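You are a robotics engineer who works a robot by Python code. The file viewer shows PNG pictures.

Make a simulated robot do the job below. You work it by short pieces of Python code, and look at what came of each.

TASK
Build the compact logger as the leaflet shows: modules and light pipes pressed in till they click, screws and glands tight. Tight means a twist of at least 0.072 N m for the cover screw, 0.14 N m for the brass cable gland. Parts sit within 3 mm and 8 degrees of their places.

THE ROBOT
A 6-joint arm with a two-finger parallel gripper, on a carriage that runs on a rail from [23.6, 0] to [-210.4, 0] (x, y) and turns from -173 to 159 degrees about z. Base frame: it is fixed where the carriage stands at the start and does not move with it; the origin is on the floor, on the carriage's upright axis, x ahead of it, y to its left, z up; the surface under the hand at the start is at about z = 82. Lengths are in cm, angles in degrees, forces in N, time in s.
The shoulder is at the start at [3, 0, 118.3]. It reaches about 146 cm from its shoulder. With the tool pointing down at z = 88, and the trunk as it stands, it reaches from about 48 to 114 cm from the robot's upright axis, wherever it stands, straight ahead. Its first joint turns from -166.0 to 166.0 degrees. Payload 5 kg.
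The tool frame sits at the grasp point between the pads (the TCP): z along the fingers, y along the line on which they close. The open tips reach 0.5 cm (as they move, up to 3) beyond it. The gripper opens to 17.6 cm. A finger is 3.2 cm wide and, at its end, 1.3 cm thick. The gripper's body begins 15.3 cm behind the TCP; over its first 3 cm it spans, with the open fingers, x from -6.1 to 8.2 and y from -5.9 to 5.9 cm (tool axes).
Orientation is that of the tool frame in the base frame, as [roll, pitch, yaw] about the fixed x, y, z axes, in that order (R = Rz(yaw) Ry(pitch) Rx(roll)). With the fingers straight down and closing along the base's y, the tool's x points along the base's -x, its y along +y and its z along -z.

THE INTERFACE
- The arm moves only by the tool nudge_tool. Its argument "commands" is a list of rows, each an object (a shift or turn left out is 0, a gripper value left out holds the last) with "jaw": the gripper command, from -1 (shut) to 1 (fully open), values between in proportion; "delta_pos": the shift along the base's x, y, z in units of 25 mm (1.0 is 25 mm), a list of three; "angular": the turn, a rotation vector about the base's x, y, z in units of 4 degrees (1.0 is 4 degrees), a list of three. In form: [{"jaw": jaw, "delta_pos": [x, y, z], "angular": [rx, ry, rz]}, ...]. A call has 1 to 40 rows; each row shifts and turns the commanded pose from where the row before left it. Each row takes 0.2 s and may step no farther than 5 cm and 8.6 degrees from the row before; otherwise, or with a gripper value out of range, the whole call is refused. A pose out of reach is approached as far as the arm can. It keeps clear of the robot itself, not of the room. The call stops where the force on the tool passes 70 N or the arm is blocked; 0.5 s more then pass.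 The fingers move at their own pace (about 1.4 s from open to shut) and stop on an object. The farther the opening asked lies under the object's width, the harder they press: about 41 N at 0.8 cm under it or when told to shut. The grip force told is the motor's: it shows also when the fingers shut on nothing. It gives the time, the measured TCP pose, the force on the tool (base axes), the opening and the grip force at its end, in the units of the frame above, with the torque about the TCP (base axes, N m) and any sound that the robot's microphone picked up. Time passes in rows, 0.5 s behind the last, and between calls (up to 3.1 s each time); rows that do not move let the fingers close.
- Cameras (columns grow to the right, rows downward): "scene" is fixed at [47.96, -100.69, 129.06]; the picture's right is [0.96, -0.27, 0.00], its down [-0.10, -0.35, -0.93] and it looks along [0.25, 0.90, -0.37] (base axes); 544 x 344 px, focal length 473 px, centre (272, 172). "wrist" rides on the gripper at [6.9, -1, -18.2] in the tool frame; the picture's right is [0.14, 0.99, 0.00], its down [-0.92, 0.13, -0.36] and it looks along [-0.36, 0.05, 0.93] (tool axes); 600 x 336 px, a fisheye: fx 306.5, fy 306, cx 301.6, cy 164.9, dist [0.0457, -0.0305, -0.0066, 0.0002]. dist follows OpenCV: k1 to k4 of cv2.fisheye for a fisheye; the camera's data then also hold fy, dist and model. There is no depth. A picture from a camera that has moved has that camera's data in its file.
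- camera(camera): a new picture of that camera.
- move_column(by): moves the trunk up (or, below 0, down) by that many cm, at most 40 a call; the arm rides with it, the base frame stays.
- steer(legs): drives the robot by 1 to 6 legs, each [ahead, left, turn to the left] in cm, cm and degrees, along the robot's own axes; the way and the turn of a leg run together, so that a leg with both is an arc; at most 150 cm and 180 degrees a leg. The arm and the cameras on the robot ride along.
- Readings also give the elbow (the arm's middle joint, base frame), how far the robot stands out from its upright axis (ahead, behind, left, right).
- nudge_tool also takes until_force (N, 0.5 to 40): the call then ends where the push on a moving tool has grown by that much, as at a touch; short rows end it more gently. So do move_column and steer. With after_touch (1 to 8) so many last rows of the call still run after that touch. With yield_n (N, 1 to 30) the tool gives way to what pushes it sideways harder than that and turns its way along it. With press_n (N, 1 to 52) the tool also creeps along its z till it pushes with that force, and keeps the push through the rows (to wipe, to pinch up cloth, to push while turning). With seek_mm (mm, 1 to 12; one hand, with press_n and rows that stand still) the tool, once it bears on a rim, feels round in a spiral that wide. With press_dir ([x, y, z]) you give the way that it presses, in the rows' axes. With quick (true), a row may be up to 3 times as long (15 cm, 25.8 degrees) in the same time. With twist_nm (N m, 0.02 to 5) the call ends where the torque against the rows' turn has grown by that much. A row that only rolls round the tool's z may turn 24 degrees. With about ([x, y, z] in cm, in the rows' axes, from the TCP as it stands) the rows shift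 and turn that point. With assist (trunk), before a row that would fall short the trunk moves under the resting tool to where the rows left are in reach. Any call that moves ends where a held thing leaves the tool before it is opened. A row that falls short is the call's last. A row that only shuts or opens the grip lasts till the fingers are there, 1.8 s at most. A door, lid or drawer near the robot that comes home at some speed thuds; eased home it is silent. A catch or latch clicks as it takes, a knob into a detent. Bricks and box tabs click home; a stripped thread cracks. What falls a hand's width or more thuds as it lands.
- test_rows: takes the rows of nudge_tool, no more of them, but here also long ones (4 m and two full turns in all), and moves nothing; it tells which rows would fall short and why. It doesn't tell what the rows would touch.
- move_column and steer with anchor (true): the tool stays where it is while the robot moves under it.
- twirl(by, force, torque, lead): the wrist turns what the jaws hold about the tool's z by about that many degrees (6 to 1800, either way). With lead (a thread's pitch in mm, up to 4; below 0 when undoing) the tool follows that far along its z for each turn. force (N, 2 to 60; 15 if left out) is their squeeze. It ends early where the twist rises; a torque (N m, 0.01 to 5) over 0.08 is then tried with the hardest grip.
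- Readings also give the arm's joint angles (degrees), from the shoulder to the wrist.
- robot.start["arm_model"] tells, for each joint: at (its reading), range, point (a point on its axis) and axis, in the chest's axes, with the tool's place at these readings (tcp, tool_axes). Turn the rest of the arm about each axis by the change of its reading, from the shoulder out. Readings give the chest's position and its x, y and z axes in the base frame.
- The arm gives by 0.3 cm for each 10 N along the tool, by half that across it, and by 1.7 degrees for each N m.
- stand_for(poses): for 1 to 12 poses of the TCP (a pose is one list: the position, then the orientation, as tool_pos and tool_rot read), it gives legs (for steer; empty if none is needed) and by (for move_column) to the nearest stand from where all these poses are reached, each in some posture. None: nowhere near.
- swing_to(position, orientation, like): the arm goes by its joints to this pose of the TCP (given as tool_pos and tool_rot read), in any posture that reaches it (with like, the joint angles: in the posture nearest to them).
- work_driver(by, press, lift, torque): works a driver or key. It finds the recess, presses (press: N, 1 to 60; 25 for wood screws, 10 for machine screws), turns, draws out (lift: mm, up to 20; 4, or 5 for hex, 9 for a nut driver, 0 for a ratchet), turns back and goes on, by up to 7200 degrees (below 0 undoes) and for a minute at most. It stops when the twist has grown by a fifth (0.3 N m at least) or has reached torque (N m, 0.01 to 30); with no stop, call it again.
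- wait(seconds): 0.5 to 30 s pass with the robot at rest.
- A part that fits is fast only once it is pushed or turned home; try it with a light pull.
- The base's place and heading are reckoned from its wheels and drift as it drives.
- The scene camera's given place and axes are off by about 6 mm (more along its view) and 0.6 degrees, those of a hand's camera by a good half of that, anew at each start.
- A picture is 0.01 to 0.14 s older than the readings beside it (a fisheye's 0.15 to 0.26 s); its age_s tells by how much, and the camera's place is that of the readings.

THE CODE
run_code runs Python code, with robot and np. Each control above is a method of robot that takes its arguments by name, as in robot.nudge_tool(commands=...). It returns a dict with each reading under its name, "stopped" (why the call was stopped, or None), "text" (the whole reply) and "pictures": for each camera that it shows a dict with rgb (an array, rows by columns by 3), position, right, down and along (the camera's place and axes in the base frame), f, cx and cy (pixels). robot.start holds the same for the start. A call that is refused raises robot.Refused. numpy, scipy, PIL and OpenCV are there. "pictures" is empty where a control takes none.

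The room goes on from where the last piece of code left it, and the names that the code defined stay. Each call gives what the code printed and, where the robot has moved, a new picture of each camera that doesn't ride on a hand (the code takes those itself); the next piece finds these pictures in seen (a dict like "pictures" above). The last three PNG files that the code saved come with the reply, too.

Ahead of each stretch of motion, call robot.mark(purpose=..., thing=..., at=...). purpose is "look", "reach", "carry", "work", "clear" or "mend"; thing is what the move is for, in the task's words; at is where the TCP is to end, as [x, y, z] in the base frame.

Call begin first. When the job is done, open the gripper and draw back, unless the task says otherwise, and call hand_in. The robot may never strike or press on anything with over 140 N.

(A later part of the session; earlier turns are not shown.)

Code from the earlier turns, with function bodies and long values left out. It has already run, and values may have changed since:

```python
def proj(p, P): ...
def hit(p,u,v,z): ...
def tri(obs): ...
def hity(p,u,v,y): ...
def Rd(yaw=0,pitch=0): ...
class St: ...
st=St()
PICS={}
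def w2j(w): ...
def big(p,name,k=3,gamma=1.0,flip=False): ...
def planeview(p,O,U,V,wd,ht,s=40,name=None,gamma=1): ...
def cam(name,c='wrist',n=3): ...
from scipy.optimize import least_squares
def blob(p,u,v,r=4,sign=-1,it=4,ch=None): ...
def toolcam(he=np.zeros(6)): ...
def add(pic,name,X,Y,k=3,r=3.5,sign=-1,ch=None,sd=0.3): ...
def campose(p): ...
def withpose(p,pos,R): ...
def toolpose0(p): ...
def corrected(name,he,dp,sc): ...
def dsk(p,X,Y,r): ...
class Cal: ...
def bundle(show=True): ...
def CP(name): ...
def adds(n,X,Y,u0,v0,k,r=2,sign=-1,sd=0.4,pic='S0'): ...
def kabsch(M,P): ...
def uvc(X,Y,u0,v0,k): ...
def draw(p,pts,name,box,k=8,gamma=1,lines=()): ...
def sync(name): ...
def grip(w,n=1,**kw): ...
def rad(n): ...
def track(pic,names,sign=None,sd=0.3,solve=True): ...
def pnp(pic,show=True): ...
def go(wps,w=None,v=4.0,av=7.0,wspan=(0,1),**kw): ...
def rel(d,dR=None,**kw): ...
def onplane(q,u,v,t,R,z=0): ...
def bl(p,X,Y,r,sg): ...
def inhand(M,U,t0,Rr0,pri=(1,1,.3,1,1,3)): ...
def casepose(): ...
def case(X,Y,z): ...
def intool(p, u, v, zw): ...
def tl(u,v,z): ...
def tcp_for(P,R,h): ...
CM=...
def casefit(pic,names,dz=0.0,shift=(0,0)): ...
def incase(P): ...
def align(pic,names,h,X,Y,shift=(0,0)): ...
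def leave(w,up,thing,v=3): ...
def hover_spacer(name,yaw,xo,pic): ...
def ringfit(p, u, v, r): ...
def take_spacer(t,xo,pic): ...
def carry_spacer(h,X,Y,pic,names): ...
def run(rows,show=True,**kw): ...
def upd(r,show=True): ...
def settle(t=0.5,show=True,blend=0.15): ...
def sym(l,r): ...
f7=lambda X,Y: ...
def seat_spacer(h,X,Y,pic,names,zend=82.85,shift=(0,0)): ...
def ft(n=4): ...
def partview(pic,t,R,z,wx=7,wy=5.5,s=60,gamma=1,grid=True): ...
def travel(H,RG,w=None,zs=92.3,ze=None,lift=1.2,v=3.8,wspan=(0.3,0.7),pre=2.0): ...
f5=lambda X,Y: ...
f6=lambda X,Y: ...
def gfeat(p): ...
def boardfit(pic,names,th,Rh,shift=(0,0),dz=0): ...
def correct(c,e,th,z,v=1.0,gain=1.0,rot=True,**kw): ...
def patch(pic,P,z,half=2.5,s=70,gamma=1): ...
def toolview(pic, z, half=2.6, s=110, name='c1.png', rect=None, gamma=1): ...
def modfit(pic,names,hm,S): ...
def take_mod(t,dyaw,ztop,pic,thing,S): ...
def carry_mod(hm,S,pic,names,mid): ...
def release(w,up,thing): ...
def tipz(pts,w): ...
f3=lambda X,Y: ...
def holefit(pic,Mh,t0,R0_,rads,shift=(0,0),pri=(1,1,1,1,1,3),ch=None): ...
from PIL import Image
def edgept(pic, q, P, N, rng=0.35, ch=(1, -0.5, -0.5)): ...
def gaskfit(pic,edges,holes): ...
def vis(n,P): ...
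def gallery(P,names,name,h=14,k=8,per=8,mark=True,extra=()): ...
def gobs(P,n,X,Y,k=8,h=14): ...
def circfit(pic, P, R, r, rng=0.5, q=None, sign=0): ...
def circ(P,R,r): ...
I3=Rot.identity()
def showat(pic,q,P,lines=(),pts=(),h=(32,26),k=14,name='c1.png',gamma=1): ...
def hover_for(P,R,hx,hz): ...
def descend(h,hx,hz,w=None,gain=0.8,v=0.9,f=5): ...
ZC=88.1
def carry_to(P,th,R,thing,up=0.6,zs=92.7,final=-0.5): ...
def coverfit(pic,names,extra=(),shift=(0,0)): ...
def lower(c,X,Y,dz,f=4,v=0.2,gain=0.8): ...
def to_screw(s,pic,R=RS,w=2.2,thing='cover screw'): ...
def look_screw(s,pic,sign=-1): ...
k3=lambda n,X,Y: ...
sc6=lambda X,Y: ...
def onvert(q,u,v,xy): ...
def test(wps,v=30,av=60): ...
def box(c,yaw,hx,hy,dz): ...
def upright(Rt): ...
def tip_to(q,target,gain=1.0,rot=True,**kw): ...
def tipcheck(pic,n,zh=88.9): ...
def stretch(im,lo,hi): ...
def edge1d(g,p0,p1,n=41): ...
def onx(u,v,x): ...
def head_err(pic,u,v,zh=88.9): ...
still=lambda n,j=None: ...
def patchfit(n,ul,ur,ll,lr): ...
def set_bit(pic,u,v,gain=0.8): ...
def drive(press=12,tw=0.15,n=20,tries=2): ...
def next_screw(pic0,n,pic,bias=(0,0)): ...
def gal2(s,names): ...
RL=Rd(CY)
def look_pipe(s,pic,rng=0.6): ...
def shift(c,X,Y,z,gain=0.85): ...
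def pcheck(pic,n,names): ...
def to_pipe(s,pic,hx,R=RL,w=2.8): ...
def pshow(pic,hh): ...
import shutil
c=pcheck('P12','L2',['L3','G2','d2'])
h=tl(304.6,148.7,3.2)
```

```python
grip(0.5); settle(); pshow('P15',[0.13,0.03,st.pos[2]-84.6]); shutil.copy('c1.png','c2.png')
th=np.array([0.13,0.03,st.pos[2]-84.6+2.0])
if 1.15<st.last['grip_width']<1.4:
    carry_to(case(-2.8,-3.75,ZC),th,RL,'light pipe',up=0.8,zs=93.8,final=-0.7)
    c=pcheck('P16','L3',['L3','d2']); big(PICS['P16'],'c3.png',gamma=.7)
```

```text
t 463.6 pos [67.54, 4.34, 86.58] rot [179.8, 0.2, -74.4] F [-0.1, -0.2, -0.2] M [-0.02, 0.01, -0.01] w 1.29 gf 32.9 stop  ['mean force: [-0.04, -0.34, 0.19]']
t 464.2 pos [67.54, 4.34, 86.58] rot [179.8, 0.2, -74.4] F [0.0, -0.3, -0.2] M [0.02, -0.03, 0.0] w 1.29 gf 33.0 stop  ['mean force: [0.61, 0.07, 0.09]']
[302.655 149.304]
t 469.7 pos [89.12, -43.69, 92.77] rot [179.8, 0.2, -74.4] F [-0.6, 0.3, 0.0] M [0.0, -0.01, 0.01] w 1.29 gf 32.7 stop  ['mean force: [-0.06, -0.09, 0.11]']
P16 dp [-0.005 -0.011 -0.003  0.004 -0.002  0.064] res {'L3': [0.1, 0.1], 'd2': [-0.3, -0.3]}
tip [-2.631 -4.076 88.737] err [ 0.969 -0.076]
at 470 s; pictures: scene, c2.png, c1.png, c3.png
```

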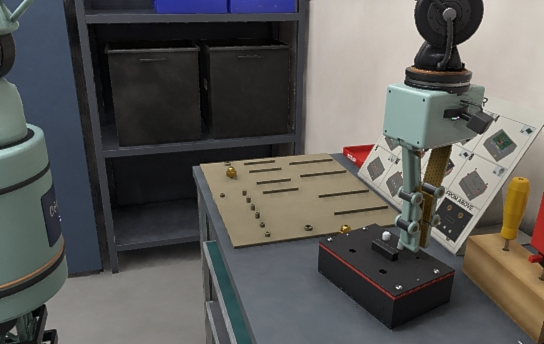

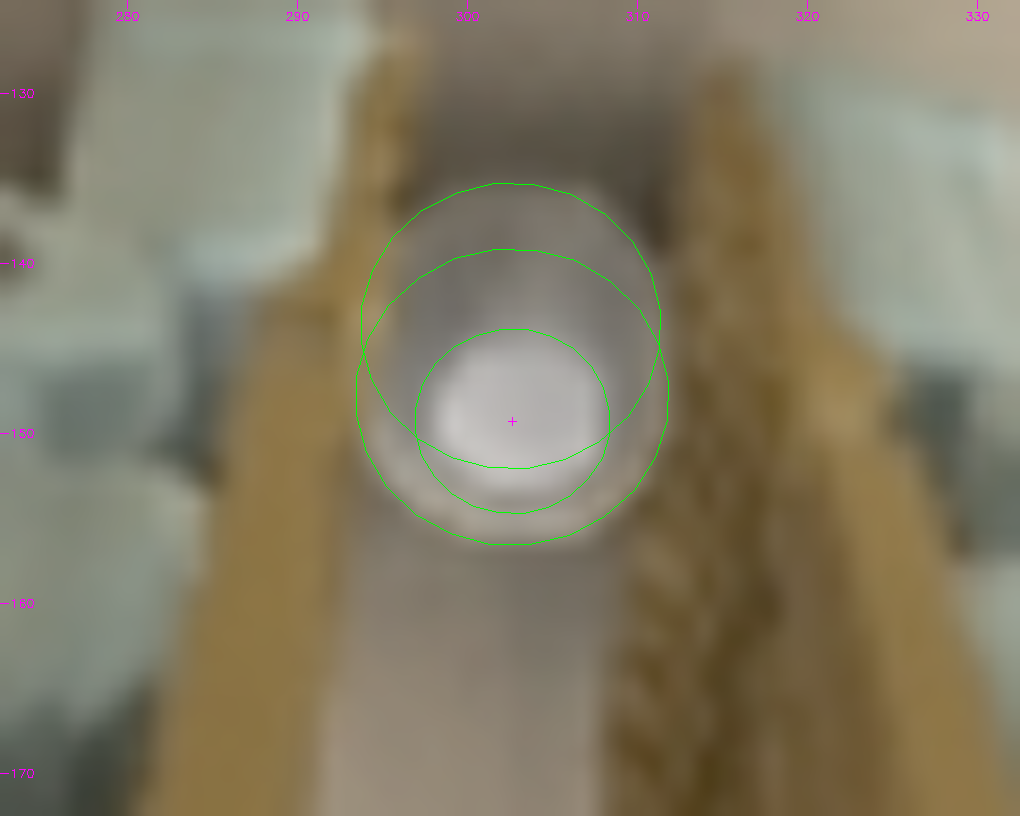

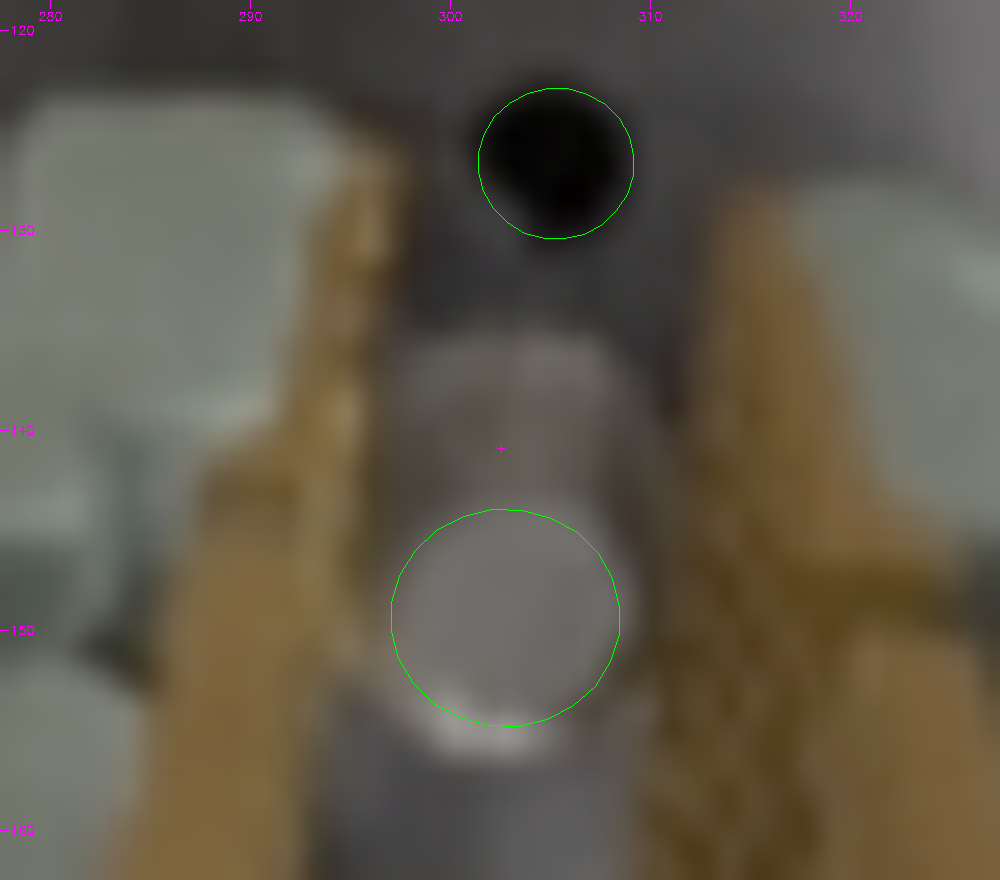

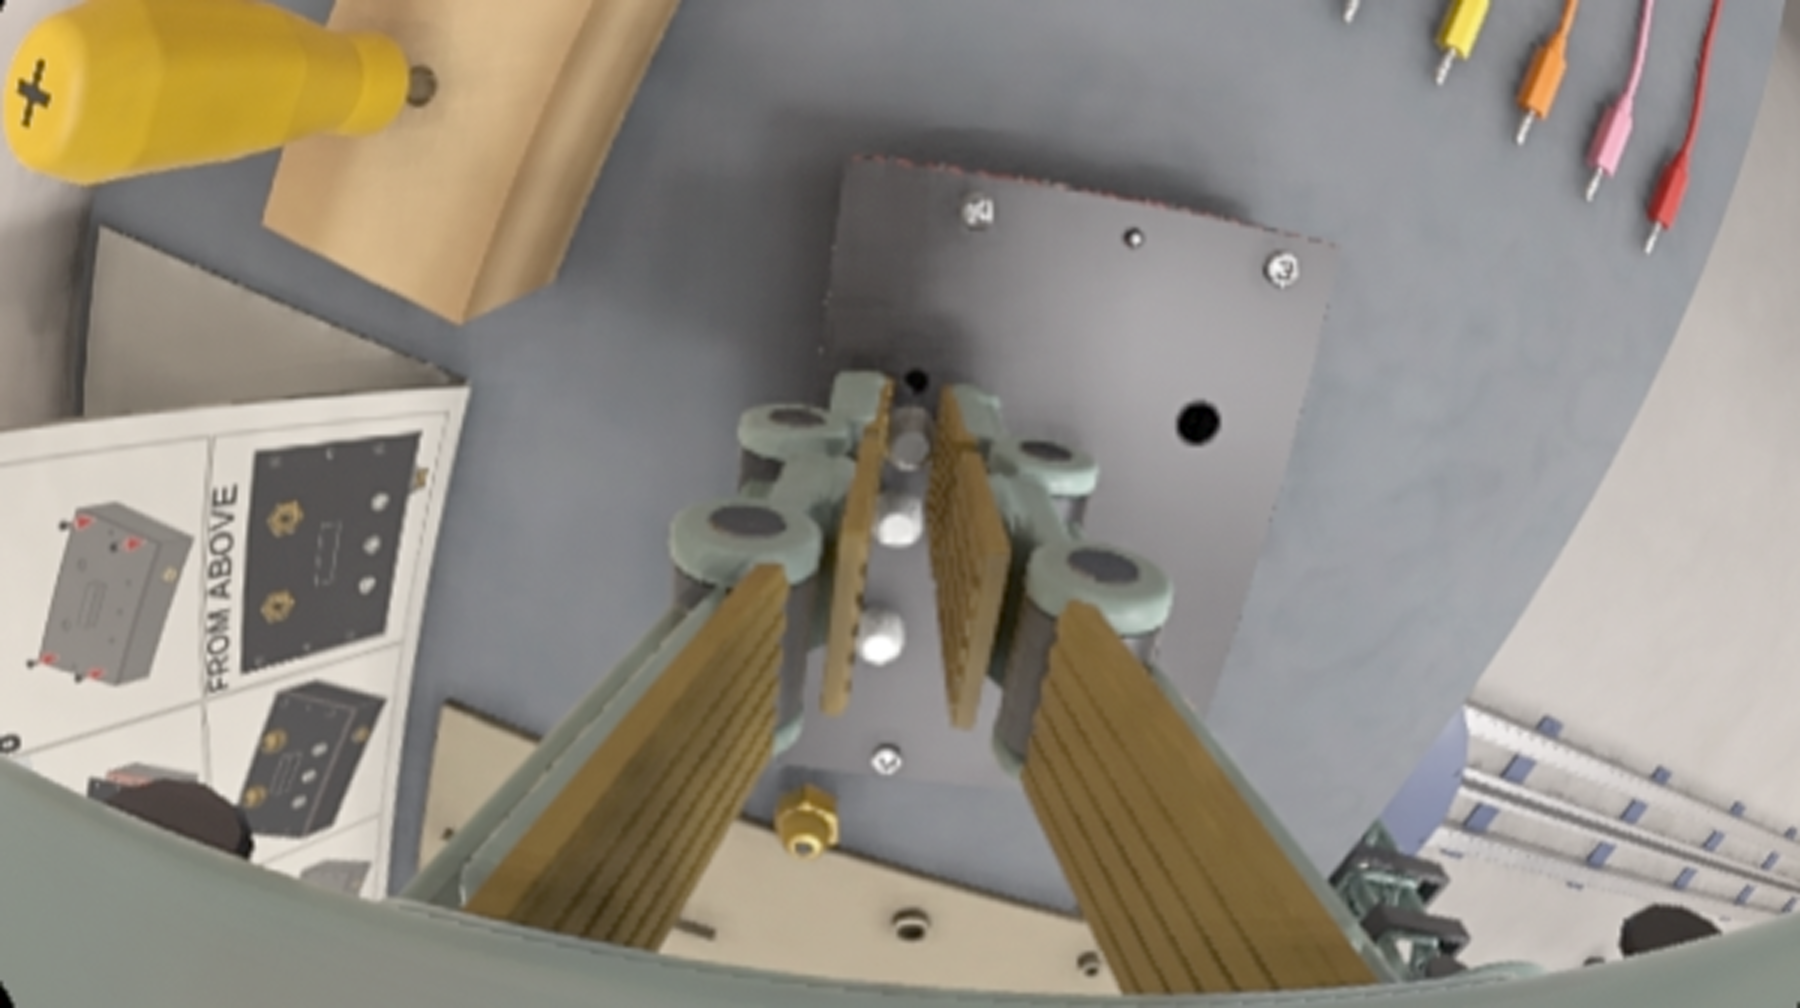

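```python
q=coverfit('P16',['L3','d2','G2']); c=incase(q['t']+q['Rt'].apply(th)); print(c)
shift(c,-3.6,-4.0,88.33,gain=0.95)
c=pcheck('P17','L3',['G2','d2'])
```

```text
P16 dp [-0.009 -0.019  0.002  0.003 -0.001  0.108] res {'L3': [0.0, 0.1], 'd2': [-0.3, -0.2], 'G2': [0.1, -0.1]}
[-2.637 -4.071 88.742]
t 471.7 pos [89.13, -44.59, 92.36] rot [179.8, 0.2, -74.4] F [-0.8, -0.5, -0.3] M [0.0, 0.0, 0.02] w 1.29 gf 33.5 stop  ['mean force: [0.11, 0.32, -0.2]']
P17 dp [ 0.007 -0.05   0.007 -0.     0.006  0.037] res {'G2': [0.1, 0.0], 'd2': [-0.3, -0.1]}
tip [-3.524 -3.861 88.397] err [0.076 0.139]
at 472 s; pictures: scene, c1.png
```

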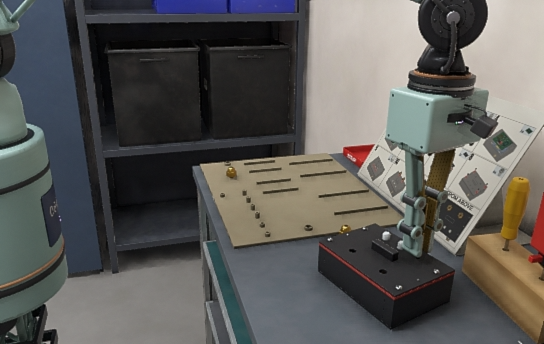

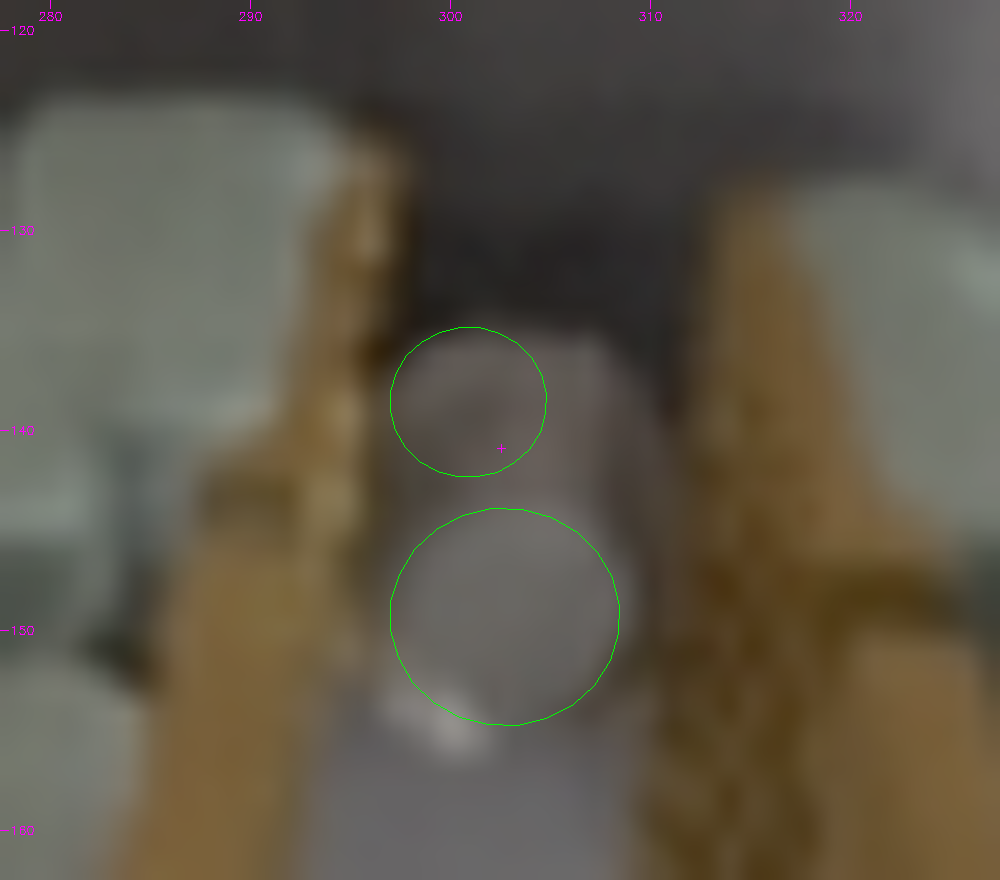

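```python
robot.mark(purpose='work',thing='light pipe',at=[float(st.pos[0]),float(st.pos[1]),91.35])
lower(c,-3.6,-4.0,1.25,f=8,v=0.12,gain=0.8)
c=pcheck('P18','L3',['G2','d2'])
```

```text
t 474.6 pos [89.34, -44.58, 91.33] rot [179.8, 0.2, -74.4] F [0.3, -0.2, 6.0] M [-0.03, 0.05, -0.02] w 1.29 gf 33.1 stop  ['heard: snap']
t 475.1 pos [89.34, -44.58, 91.33] rot [179.8, 0.2, -74.4] F [-0.4, 0.5, 4.9] M [-0.02, 0.03, 0.03] w 1.29 gf 32.4 stop  ['mean force: [-0.17, 0.36, 5.26]']
P18 dp [ 0.02  -0.024  0.009  0.002  0.009  0.054] res {'G2': [0.2, 0.1], 'd2': [-0.5, -0.1]}
tip [-3.59  -4.05  87.365] err [ 0.01 -0.05]
at 475 s; pictures: scene, c1.png
```

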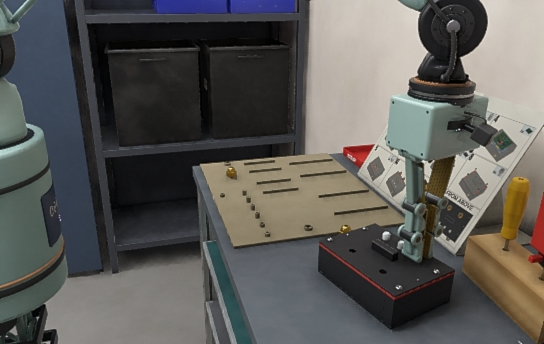

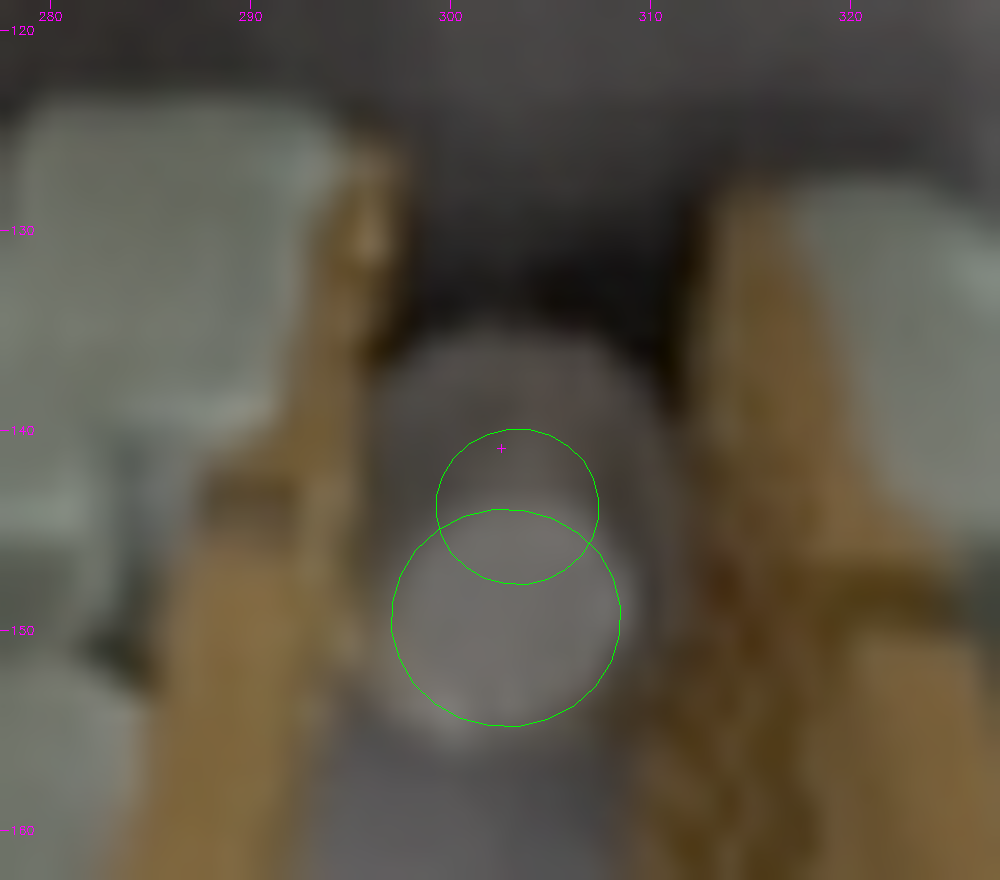

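```python
leave(2.1,3,'light pipe')
GL={'gl1':np.array([69.68,9.98,85.66]),'gl2':np.array([85.64,-25.62,84.88])}
def galg(P,names,h=24,k=6,per=6): return gallery(P-[0,0,1.4],names,None,h=h,k=k,per=per,mark=False,extra=[P-[0,0,d] for d in (0,.5,1,1.5,2,2.5,3)])
Image.fromarray(galg(GL['gl2'],['Z1','Z2','Z4','Q4','X4','G3','G5','P4','P16','M1','C1','H1','O1','U1','L2','S0','F3','D3'])).save('c1.png')
Image.fromarray(galg(GL['gl1'],['W0','B1','B2','D1','E1','F1','G1','G2','A3','A4','Z1','Q1','Q2','P7','P13','P14','T12s','K1'])).save('c2.png')
```

```text
at 476 s; pictures: scene, c1.png, c2.png
```

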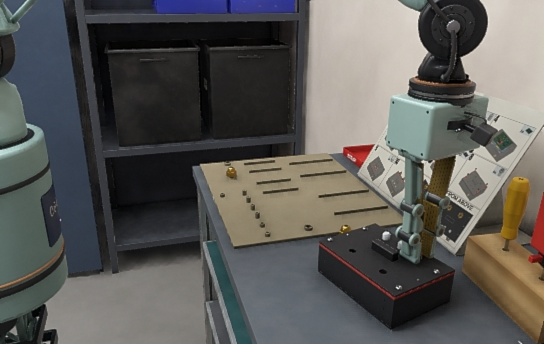

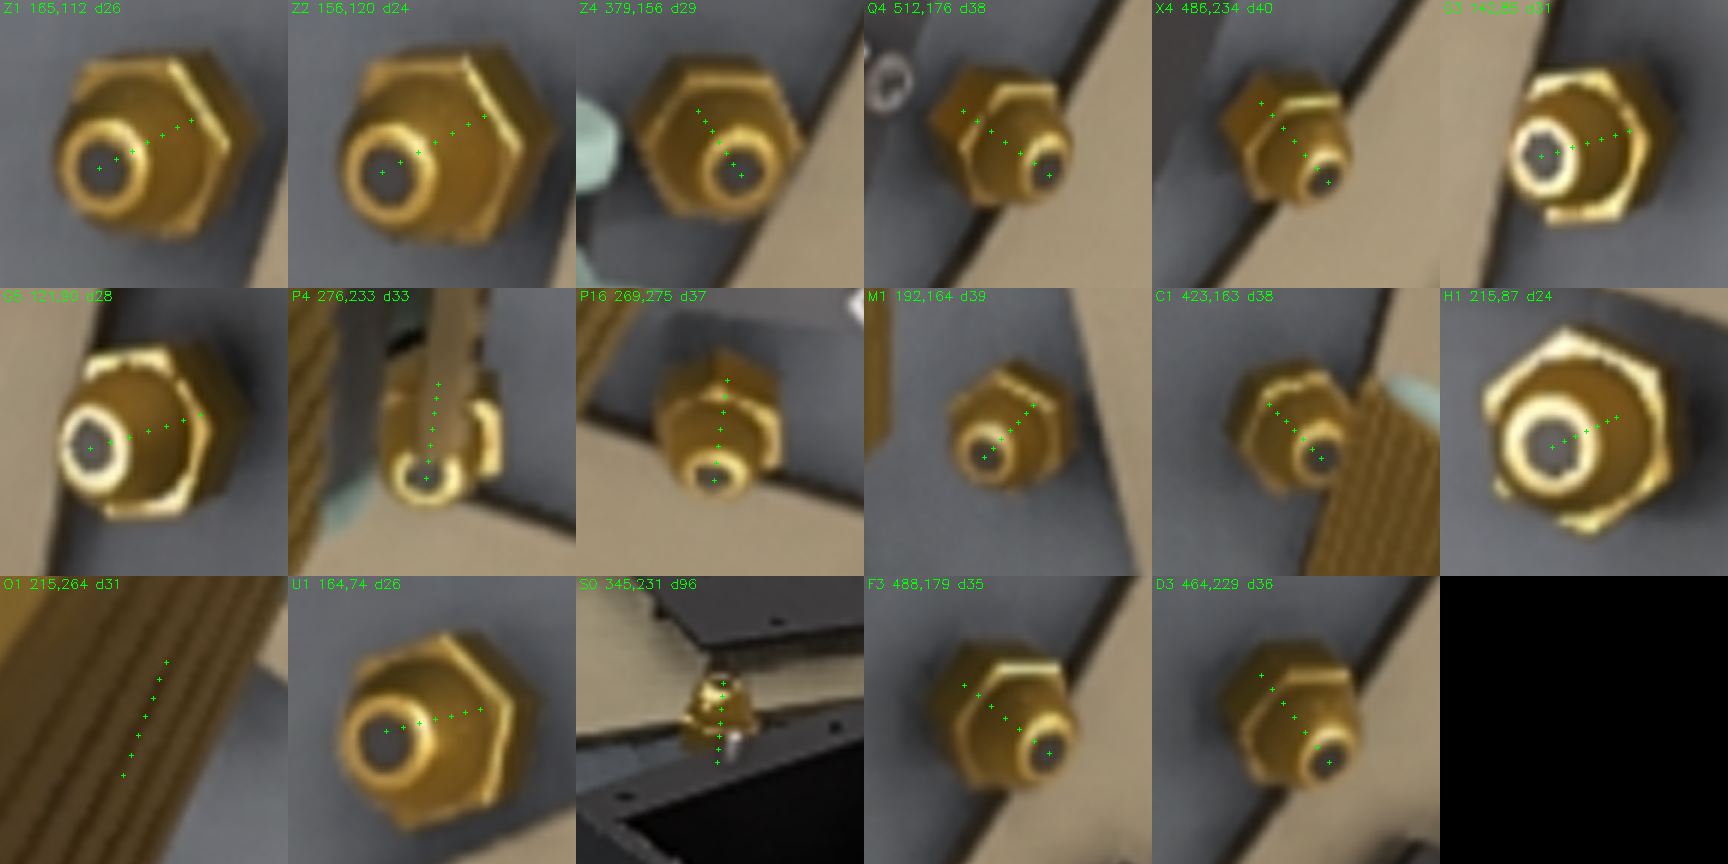

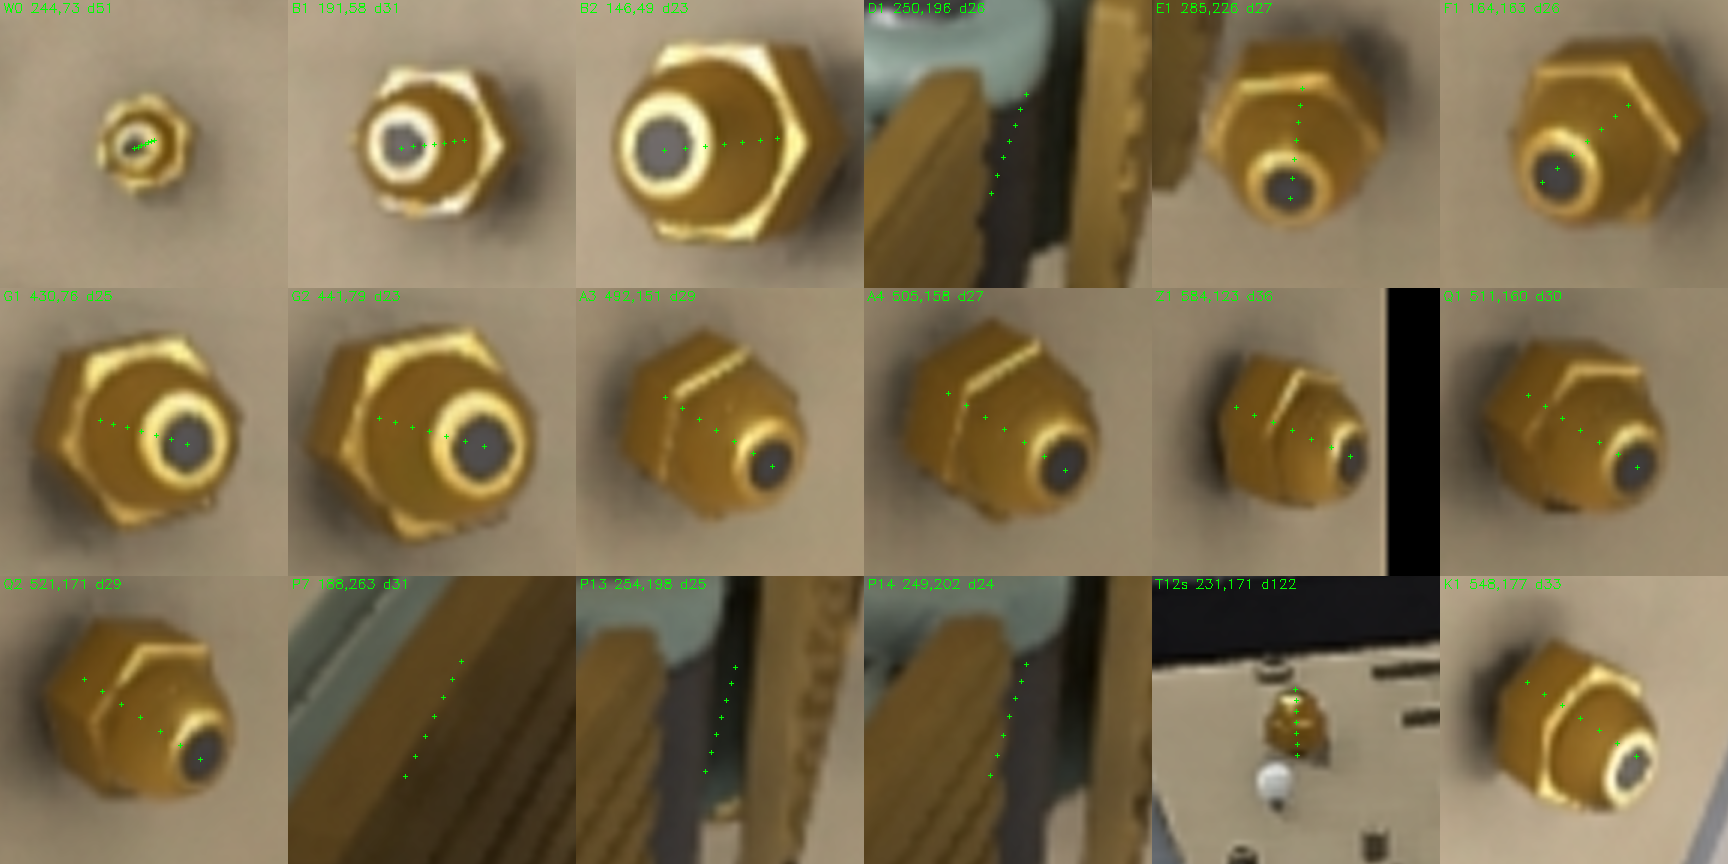

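```python
def hexa(P,yaw,af): an=np.radians(yaw+np.arange(0,361,60)); return P+np.c_[np.cos(an),np.sin(an),0*an]*af/np.sqrt(3)
gb=lambda g,n,X,Y:gobs(GL[g]-[0,0,1.4],n,X,Y,k=6,h=24)
def fithex(g,top,corners,low):
    def f(x):
        out=[]
        for o in top: q,u,v=gb(g,*o); out.append(proj(q,[x[0],x[1],x[2]])-[u,v])
        for L,z in ((corners,x[3]),(low,x[6])):
            for o in L:
                q,u,v=gb(g,*o); d=proj(q,hexa(np.array([x[0],x[1],z]),x[4],x[5]))-[u,v]; out.append(d[np.argmin((d**2).sum(1))])
        return np.ravel(out)
    best=min((least_squares(f,np.r_[GL[g],GL[g][2]-1.3,y,2.3,GL[g][2]-2.4],loss='soft_l1') for y in (0,15,30,45)),key=lambda s:s.cost); print(g,best.x,best.x[4]%60,np.abs(best.fun).max()); return best.x
x2=fithex('gl2',[('Z2',388,172),('Z4',741,173),('G5',90,447),('H1',1552,447),('U1',386,740)],
 [('Z2',468,58),('Z2',522,148),('Z2',490,240),('Z2',372,66),('Z4',686,74),('Z4',772,76),('Z4',648,148),('H1',1566,328),('H1',1657,372),('H1',1670,474),('H1',1590,535),('H1',1483,398),('G5',165,350),('G5',211,428),('G5',186,513),('U1',446,635),('U1',513,703),('U1',493,803)],
 [('Z2',506,44),('Z2',558,130),('Z4',668,55),('Z4',630,125),('G5',250,412),('U1',482,630),('U1',543,695)])
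x1=fithex('gl1',[('B2',665,147),('G2',482,446),('A4',1063,466),('Q2',200,755)],
 [('B2',765,44),('B2',808,143),('B2',757,240),('B2',665,44),('G2',472,328),('G2',372,348),('G2',340,455),('G2',412,542),('A4',1038,342),('A4',968,387),('A4',950,476),('Q2',140,644),('Q2',209,647)],
 [('B2',808,47),('B2',849,137),('G2',336,344),('G2',302,442),('A4',992,318),('A4',922,365),('A4',904,445)])
def gview(n,x,k=9,h=26):
    P=np.array([x[0],x[1],x[3]]); q=CP(n); u,v=proj(q,P).round().astype(int)
    draw(q,[x[:3]],'a.png',(u-h,v-h,u+h,v+h),k=k,lines=[hexa(P,x[4],x[5]),hexa(np.r_[x[:2],x[6]],x[4],x[5])]); im=np.array(Image.open('a.png')); import os; os.remove('a.png'); return im
Image.fromarray(np.vstack([np.hstack([gview(n,x2) for n in ('Z2','H1','P16','X4')]),np.hstack([gview(n,x1) for n in ('B2','G2','Q2','Z1')])])).save('c1.png')
```

```text
gl2 [ 85.644 -25.573  84.843  83.704  -7.488   2.279  82.548] 52.51165549712976 1.5771916420774375
gl1 [69.642  9.996 85.599 84.502 53.747  2.287 83.335] 53.74730839028337 0.8499981838988333
Traceback (most recent call last):
  File "code173", line 21, in <module>
    Image.fromarray(np.vstack([np.hstack([gview(n,x2) for n in ('Z2','H1','P16','X4')]),np.hstack([gview(n,x1) for n in ('B2','G2','Q2','Z1')])])).save('c1.png')
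                    ~~~~~~~~~^^^^^^^^^^^^^^^^^^^^^^^^^^^^^^^^^^^^^^^^^^^^^^^^^^^^^^^^^^^^^^^^^^^^^^^^^^^^^^^^^^^^^^^^^^^^^^^^^^^^^^^^^^^^^^^^^^^^
ValueError: all the input array dimensions except for the concatenation axis must match exactly, but along dimension 1, the array at index 0 has size 1872 and the array at index 1 has size 1764
at 476 s; pictures: none, as the robot has not moved
```

```python
def gview(n,x,k=14,h=16,prof=((0,.68),(.55,1.0),(1.1,1.03))):
    P=np.array([x[0],x[1],x[3]+.3]); q=CP(n); u,v=proj(q,P).round().astype(int); u=min(u,600-h)
    draw(q,[x[:3]],'a.png',(u-h,v-h,u+h,v+h),k=k,gamma=.7,lines=[circ(x[:3]-[0,0,d],I3,r) for d,r in prof] if prof else []); im=np.array(Image.open('a.png')); import os; os.remove('a.png'); return im
Image.fromarray(np.vstack([np.hstack([gview(n,x,prof=pr) for n,x in (('X4',x2),('Q2',x1),('Z1',x1),('T12s',x1))]) for pr in (None,((0,.68),(.55,1.0),(1.1,1.03)))])).save('c1.png')
q=CP('P4'); print('handle top corners',[incase(hit(q,(X+.5)/3-.5,(Y+.5)/3-.5,89.6)).round(2) for X,Y in ((1110,204),(1158,212),(1119,411),(1073,405))])
obs=[(CP('P4'),1158/3,212/3),(CP('Q4'),1182/3,303/3),(CP('Z4'),490/3,225/3)]; print(incase(tri(obs)[0]),tri(obs)[1])
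```

```text
handle top corners [array([-2.42, -0.67, 89.6 ]), array([-2.45,  0.48, 89.6 ]), array([ 2.39,  0.54, 89.6 ]), array([ 2.42, -0.61, 89.6 ])]
[-2.372  0.491 89.654] [array([-0.24,  0.84]), array([-0.71,  1.13]), array([-0.28, -1.32])]
at 476 s; pictures: c1.png
```

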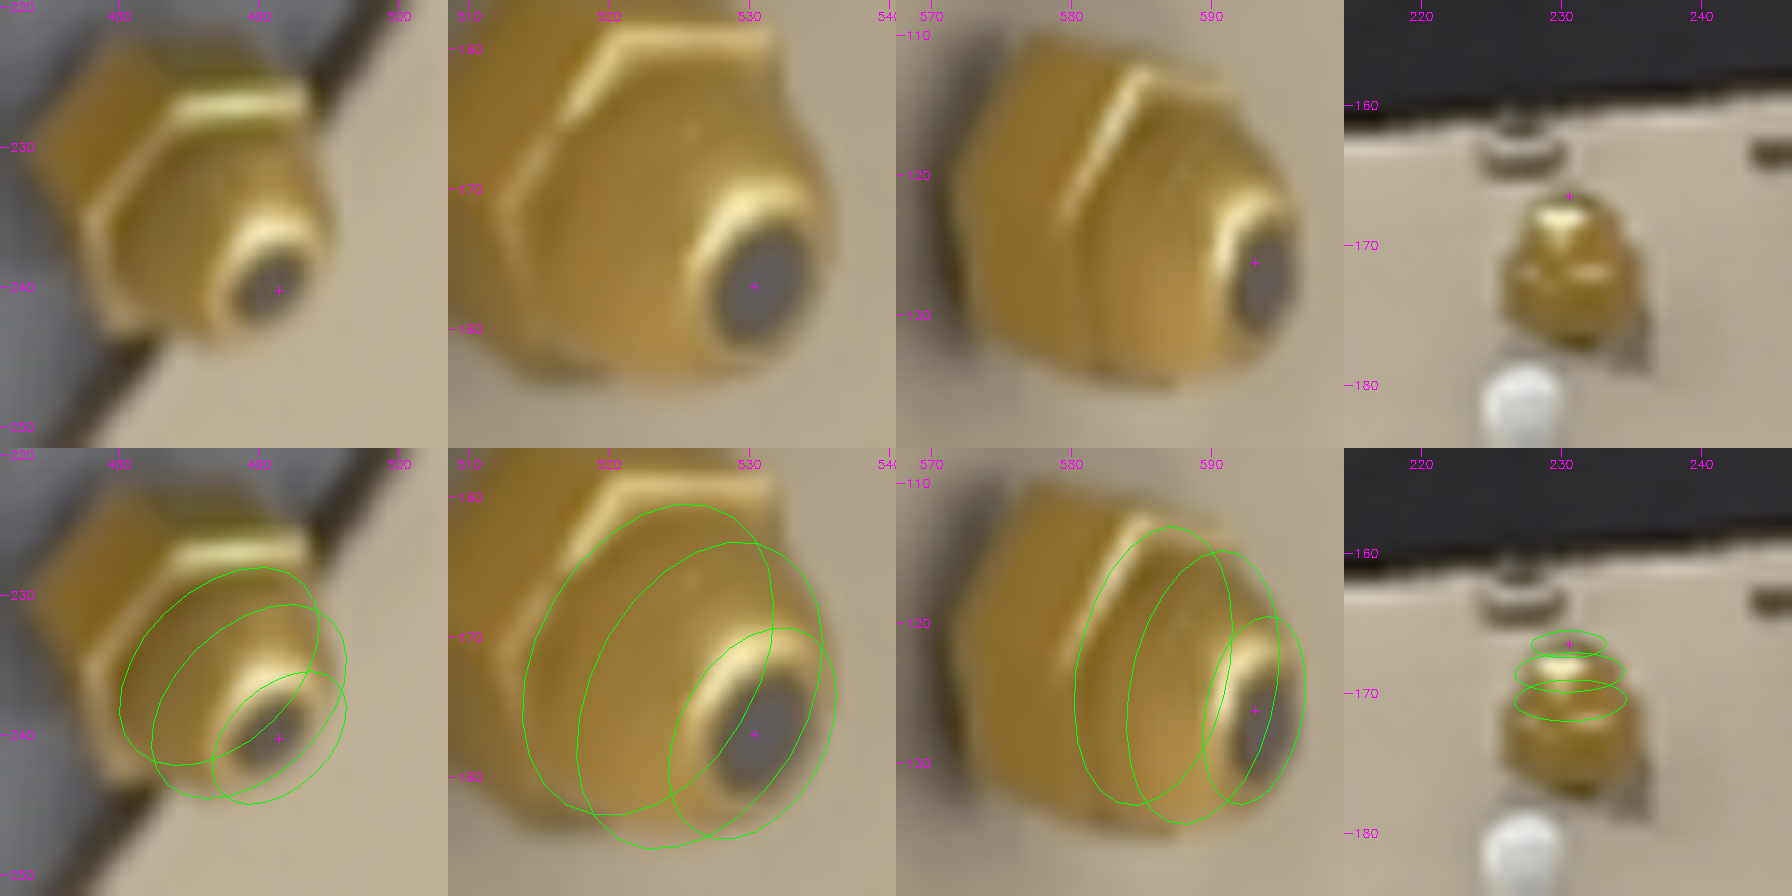

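```python
GX={'gl2':x2.copy(),'gl1':x1.copy()}; ZGL=1.2
def gshow(pic,g,P=None,yaw=None):
    q=CP(pic); x=GX[g]; P=x[:3] if P is None else P; yaw=x[4] if yaw is None else yaw
    showat(pic,q,P-[0,0,1],[circ(P,I3,.42),hexa(P-[0,0,1.12],yaw,2.28),hexa(P-[0,0,2.28],yaw,2.28)],[P],h=(36,32),k=14,gamma=0.7)
def look_gland(g,pic,P0=None,rng=0.6):
    cam(pic); q=CP(pic); P0=GX[g][:3] if P0 is None else P0
    u,v=proj(q,P0); best=None
    gg=PICS[pic]['rgb'].astype(np.float32); yel=(gg[...,0]-gg[...,2])/(gg.sum(2)+20)*300; tmp=dict(PICS[pic]); tmp['rgb']=np.repeat(yel[...,None],3,2); PICS['_t']=tmp
    P,scr=circfit('_t',P0,I3,0.42,rng,q=q,sign=-1); del PICS['_t']
    h=q['Rt'].inv().apply(P-q['t']); print(g,P,'in tool',h,scr); gshow(pic,g,P); return P,h
def to_gland(g,pic,R,zs=93.4):
    G=hover_for(GX[g][:3],R,0,ZGL); robot.mark(purpose='reach',thing='brass cable gland',at=G.tolist())
    c=st.cmd.copy(); H=G+[0,0,2.2]; a=np.r_[c[:2],max(zs,c[2]+1.5)]; u=H-a; u[2]=0; L=np.linalg.norm(u); u/=L
    go([(a,st.cR),(np.r_[(a+u*2.5)[:2],a[2]+1.0],st.cR),(np.r_[(H-u*2.0)[:2],93.4],R),(np.r_[H[:2],91.2],R),(H,R)],w=4.0,v=3.4,wspan=(0.3,0.7),show=False); settle()
    return look_gland(g,pic)
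P,h=to_gland('gl2','N1',Rd(112.5))
```

```text
t 479.2 pos [85.69, -25.4, 88.21] rot [179.9, 0.2, -67.7] F [-0.1, -0.3, -0.5] M [-0.01, -0.01, 0.01] w 3.97 gf 0.0 stop  ['mean force: [-0.22, -0.38, -0.02]']
gl2 [ 85.914 -25.563  84.843] in tool [ 0.321 -0.046  3.356] 26.099352
at 479 s; pictures: scene, c1.png
```

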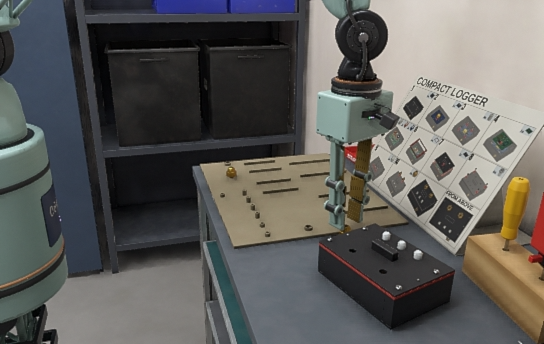

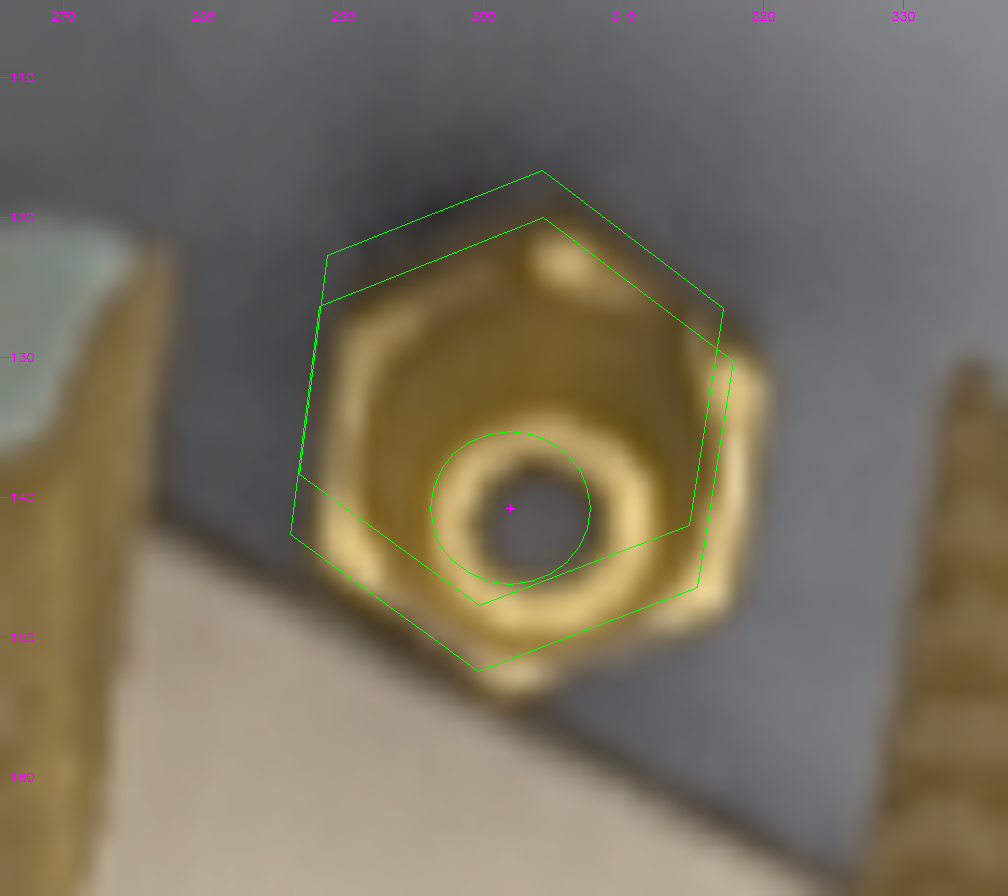

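```python
def look_gland(g,pic,P0=None,new=True,yaw=None):
    if new: cam(pic)
    q=CP(pic); P0=GX[g][:3] if P0 is None else P0
    u,v=proj(q,P0); r=0.42*306/np.linalg.norm(P0-q['position']); u,v=blob(PICS[pic],u,v,r+0.3,-1,it=8,ch=(1,0,-1)); P=hit(q,u,v,P0[2])
    h=q['Rt'].inv().apply(P-q['t']); print(g,(round(u,1),round(v,1)),P,'in tool',h); gshow(pic,g,P,yaw); return P,h
P,h=look_gland('gl2','N1',new=False)
descend(h,0.0,ZGL,w=3.4,gain=0.75)
P,h=look_gland('gl2','N2',P)
```

```text
gl2 (304.1, 141.9) [ 85.734 -25.569  84.843] in tool [0.257 0.123 3.357]
t 481.1 pos [85.69, -25.51, 86.07] rot [179.8, 0.3, -67.7] F [0.1, -0.6, 0.1] M [-0.02, 0.0, -0.03] w 3.34 gf 0.0 stop  ['mean force: [0.48, -0.25, -0.16]']
gl2 (303.6, 153.6) [ 85.714 -25.498  84.843] in tool [0.078 0.097 1.242]
at 481 s; pictures: scene, c1.png
```

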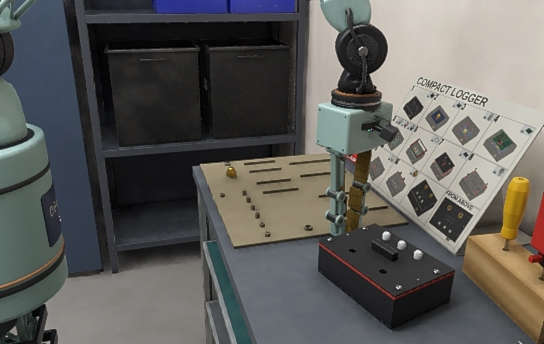

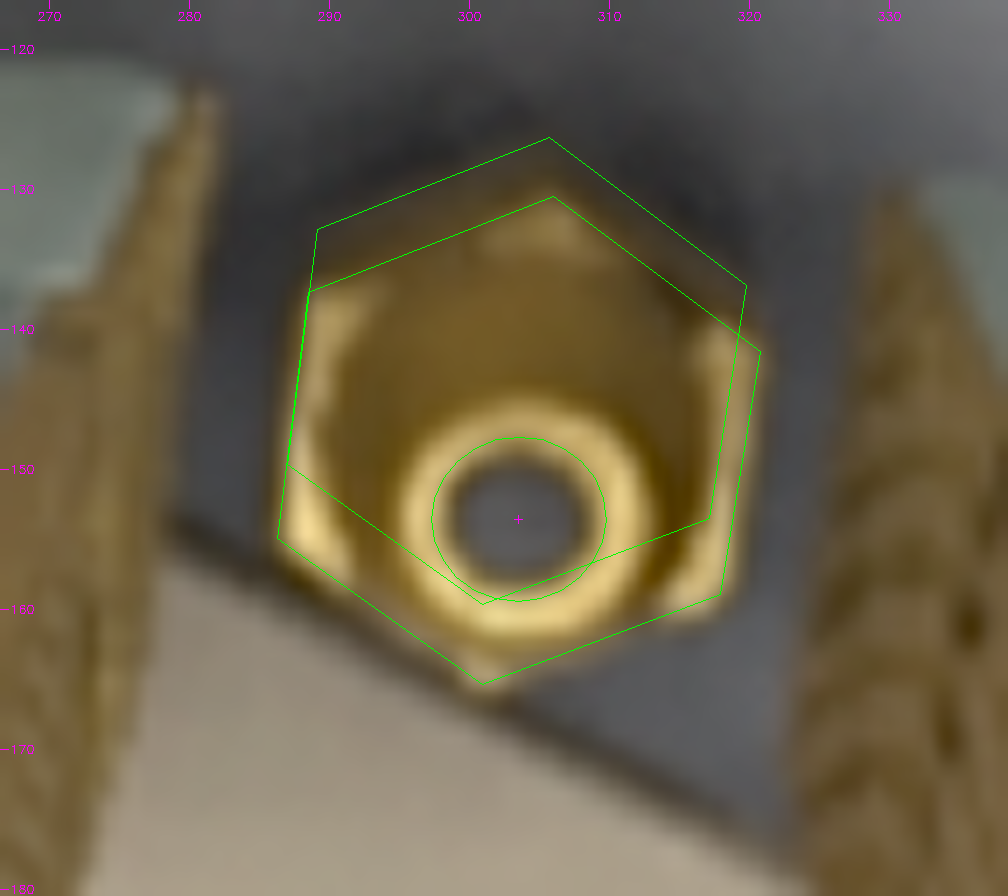

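```python
grip(1.3); settle(); P,h=look_gland('gl2','N3',P); shutil.copy('c1.png','c2.png')
th=h+[0,0,3.04]; RG=Rd(35)
if 2.1<st.last['grip_width']<2.45:
    carry_to(case(3.6,3.7,ZC),th,RG,'brass cable gland',up=0.55,zs=93.6,final=-0.2)
    cam('N4'); big(PICS['N4'],'c3.png',gamma=.7)
    q=coverfit('N4',['G2','d2','d1']); Pt=q['t']+q['Rt'].apply(th); c=incase(Pt); print(c)
    showat('N4',q,Pt,[circ(case(*CM['G1']),I3,.6),circ(Pt,I3,.6),circ(Pt+[0,0,3.04],I3,.36)],[Pt],h=(36,32),k=14,gamma=0.7)
```

```text
t 481.9 pos [85.62, -25.61, 86.01] rot [179.8, 0.3, -67.7] F [-0.5, -1.4, 0.5] M [0.01, 0.04, -0.02] w 2.69 gf 40.1 stop  ['mean force: [-0.14, 0.22, -0.04]']
t 482.4 pos [85.62, -25.61, 86.01] rot [179.8, 0.3, -67.7] F [0.2, 0.4, 0.1] M [-0.01, -0.02, -0.01] w 2.69 gf 40.8 stop  ['mean force: [-0.13, 0.21, 0.3]']
gl2 (302.9, 154.1) [ 85.706 -25.54   84.843] in tool [0.085 0.053 1.116]
at 482 s; pictures: scene, c1.png, c2.png
```

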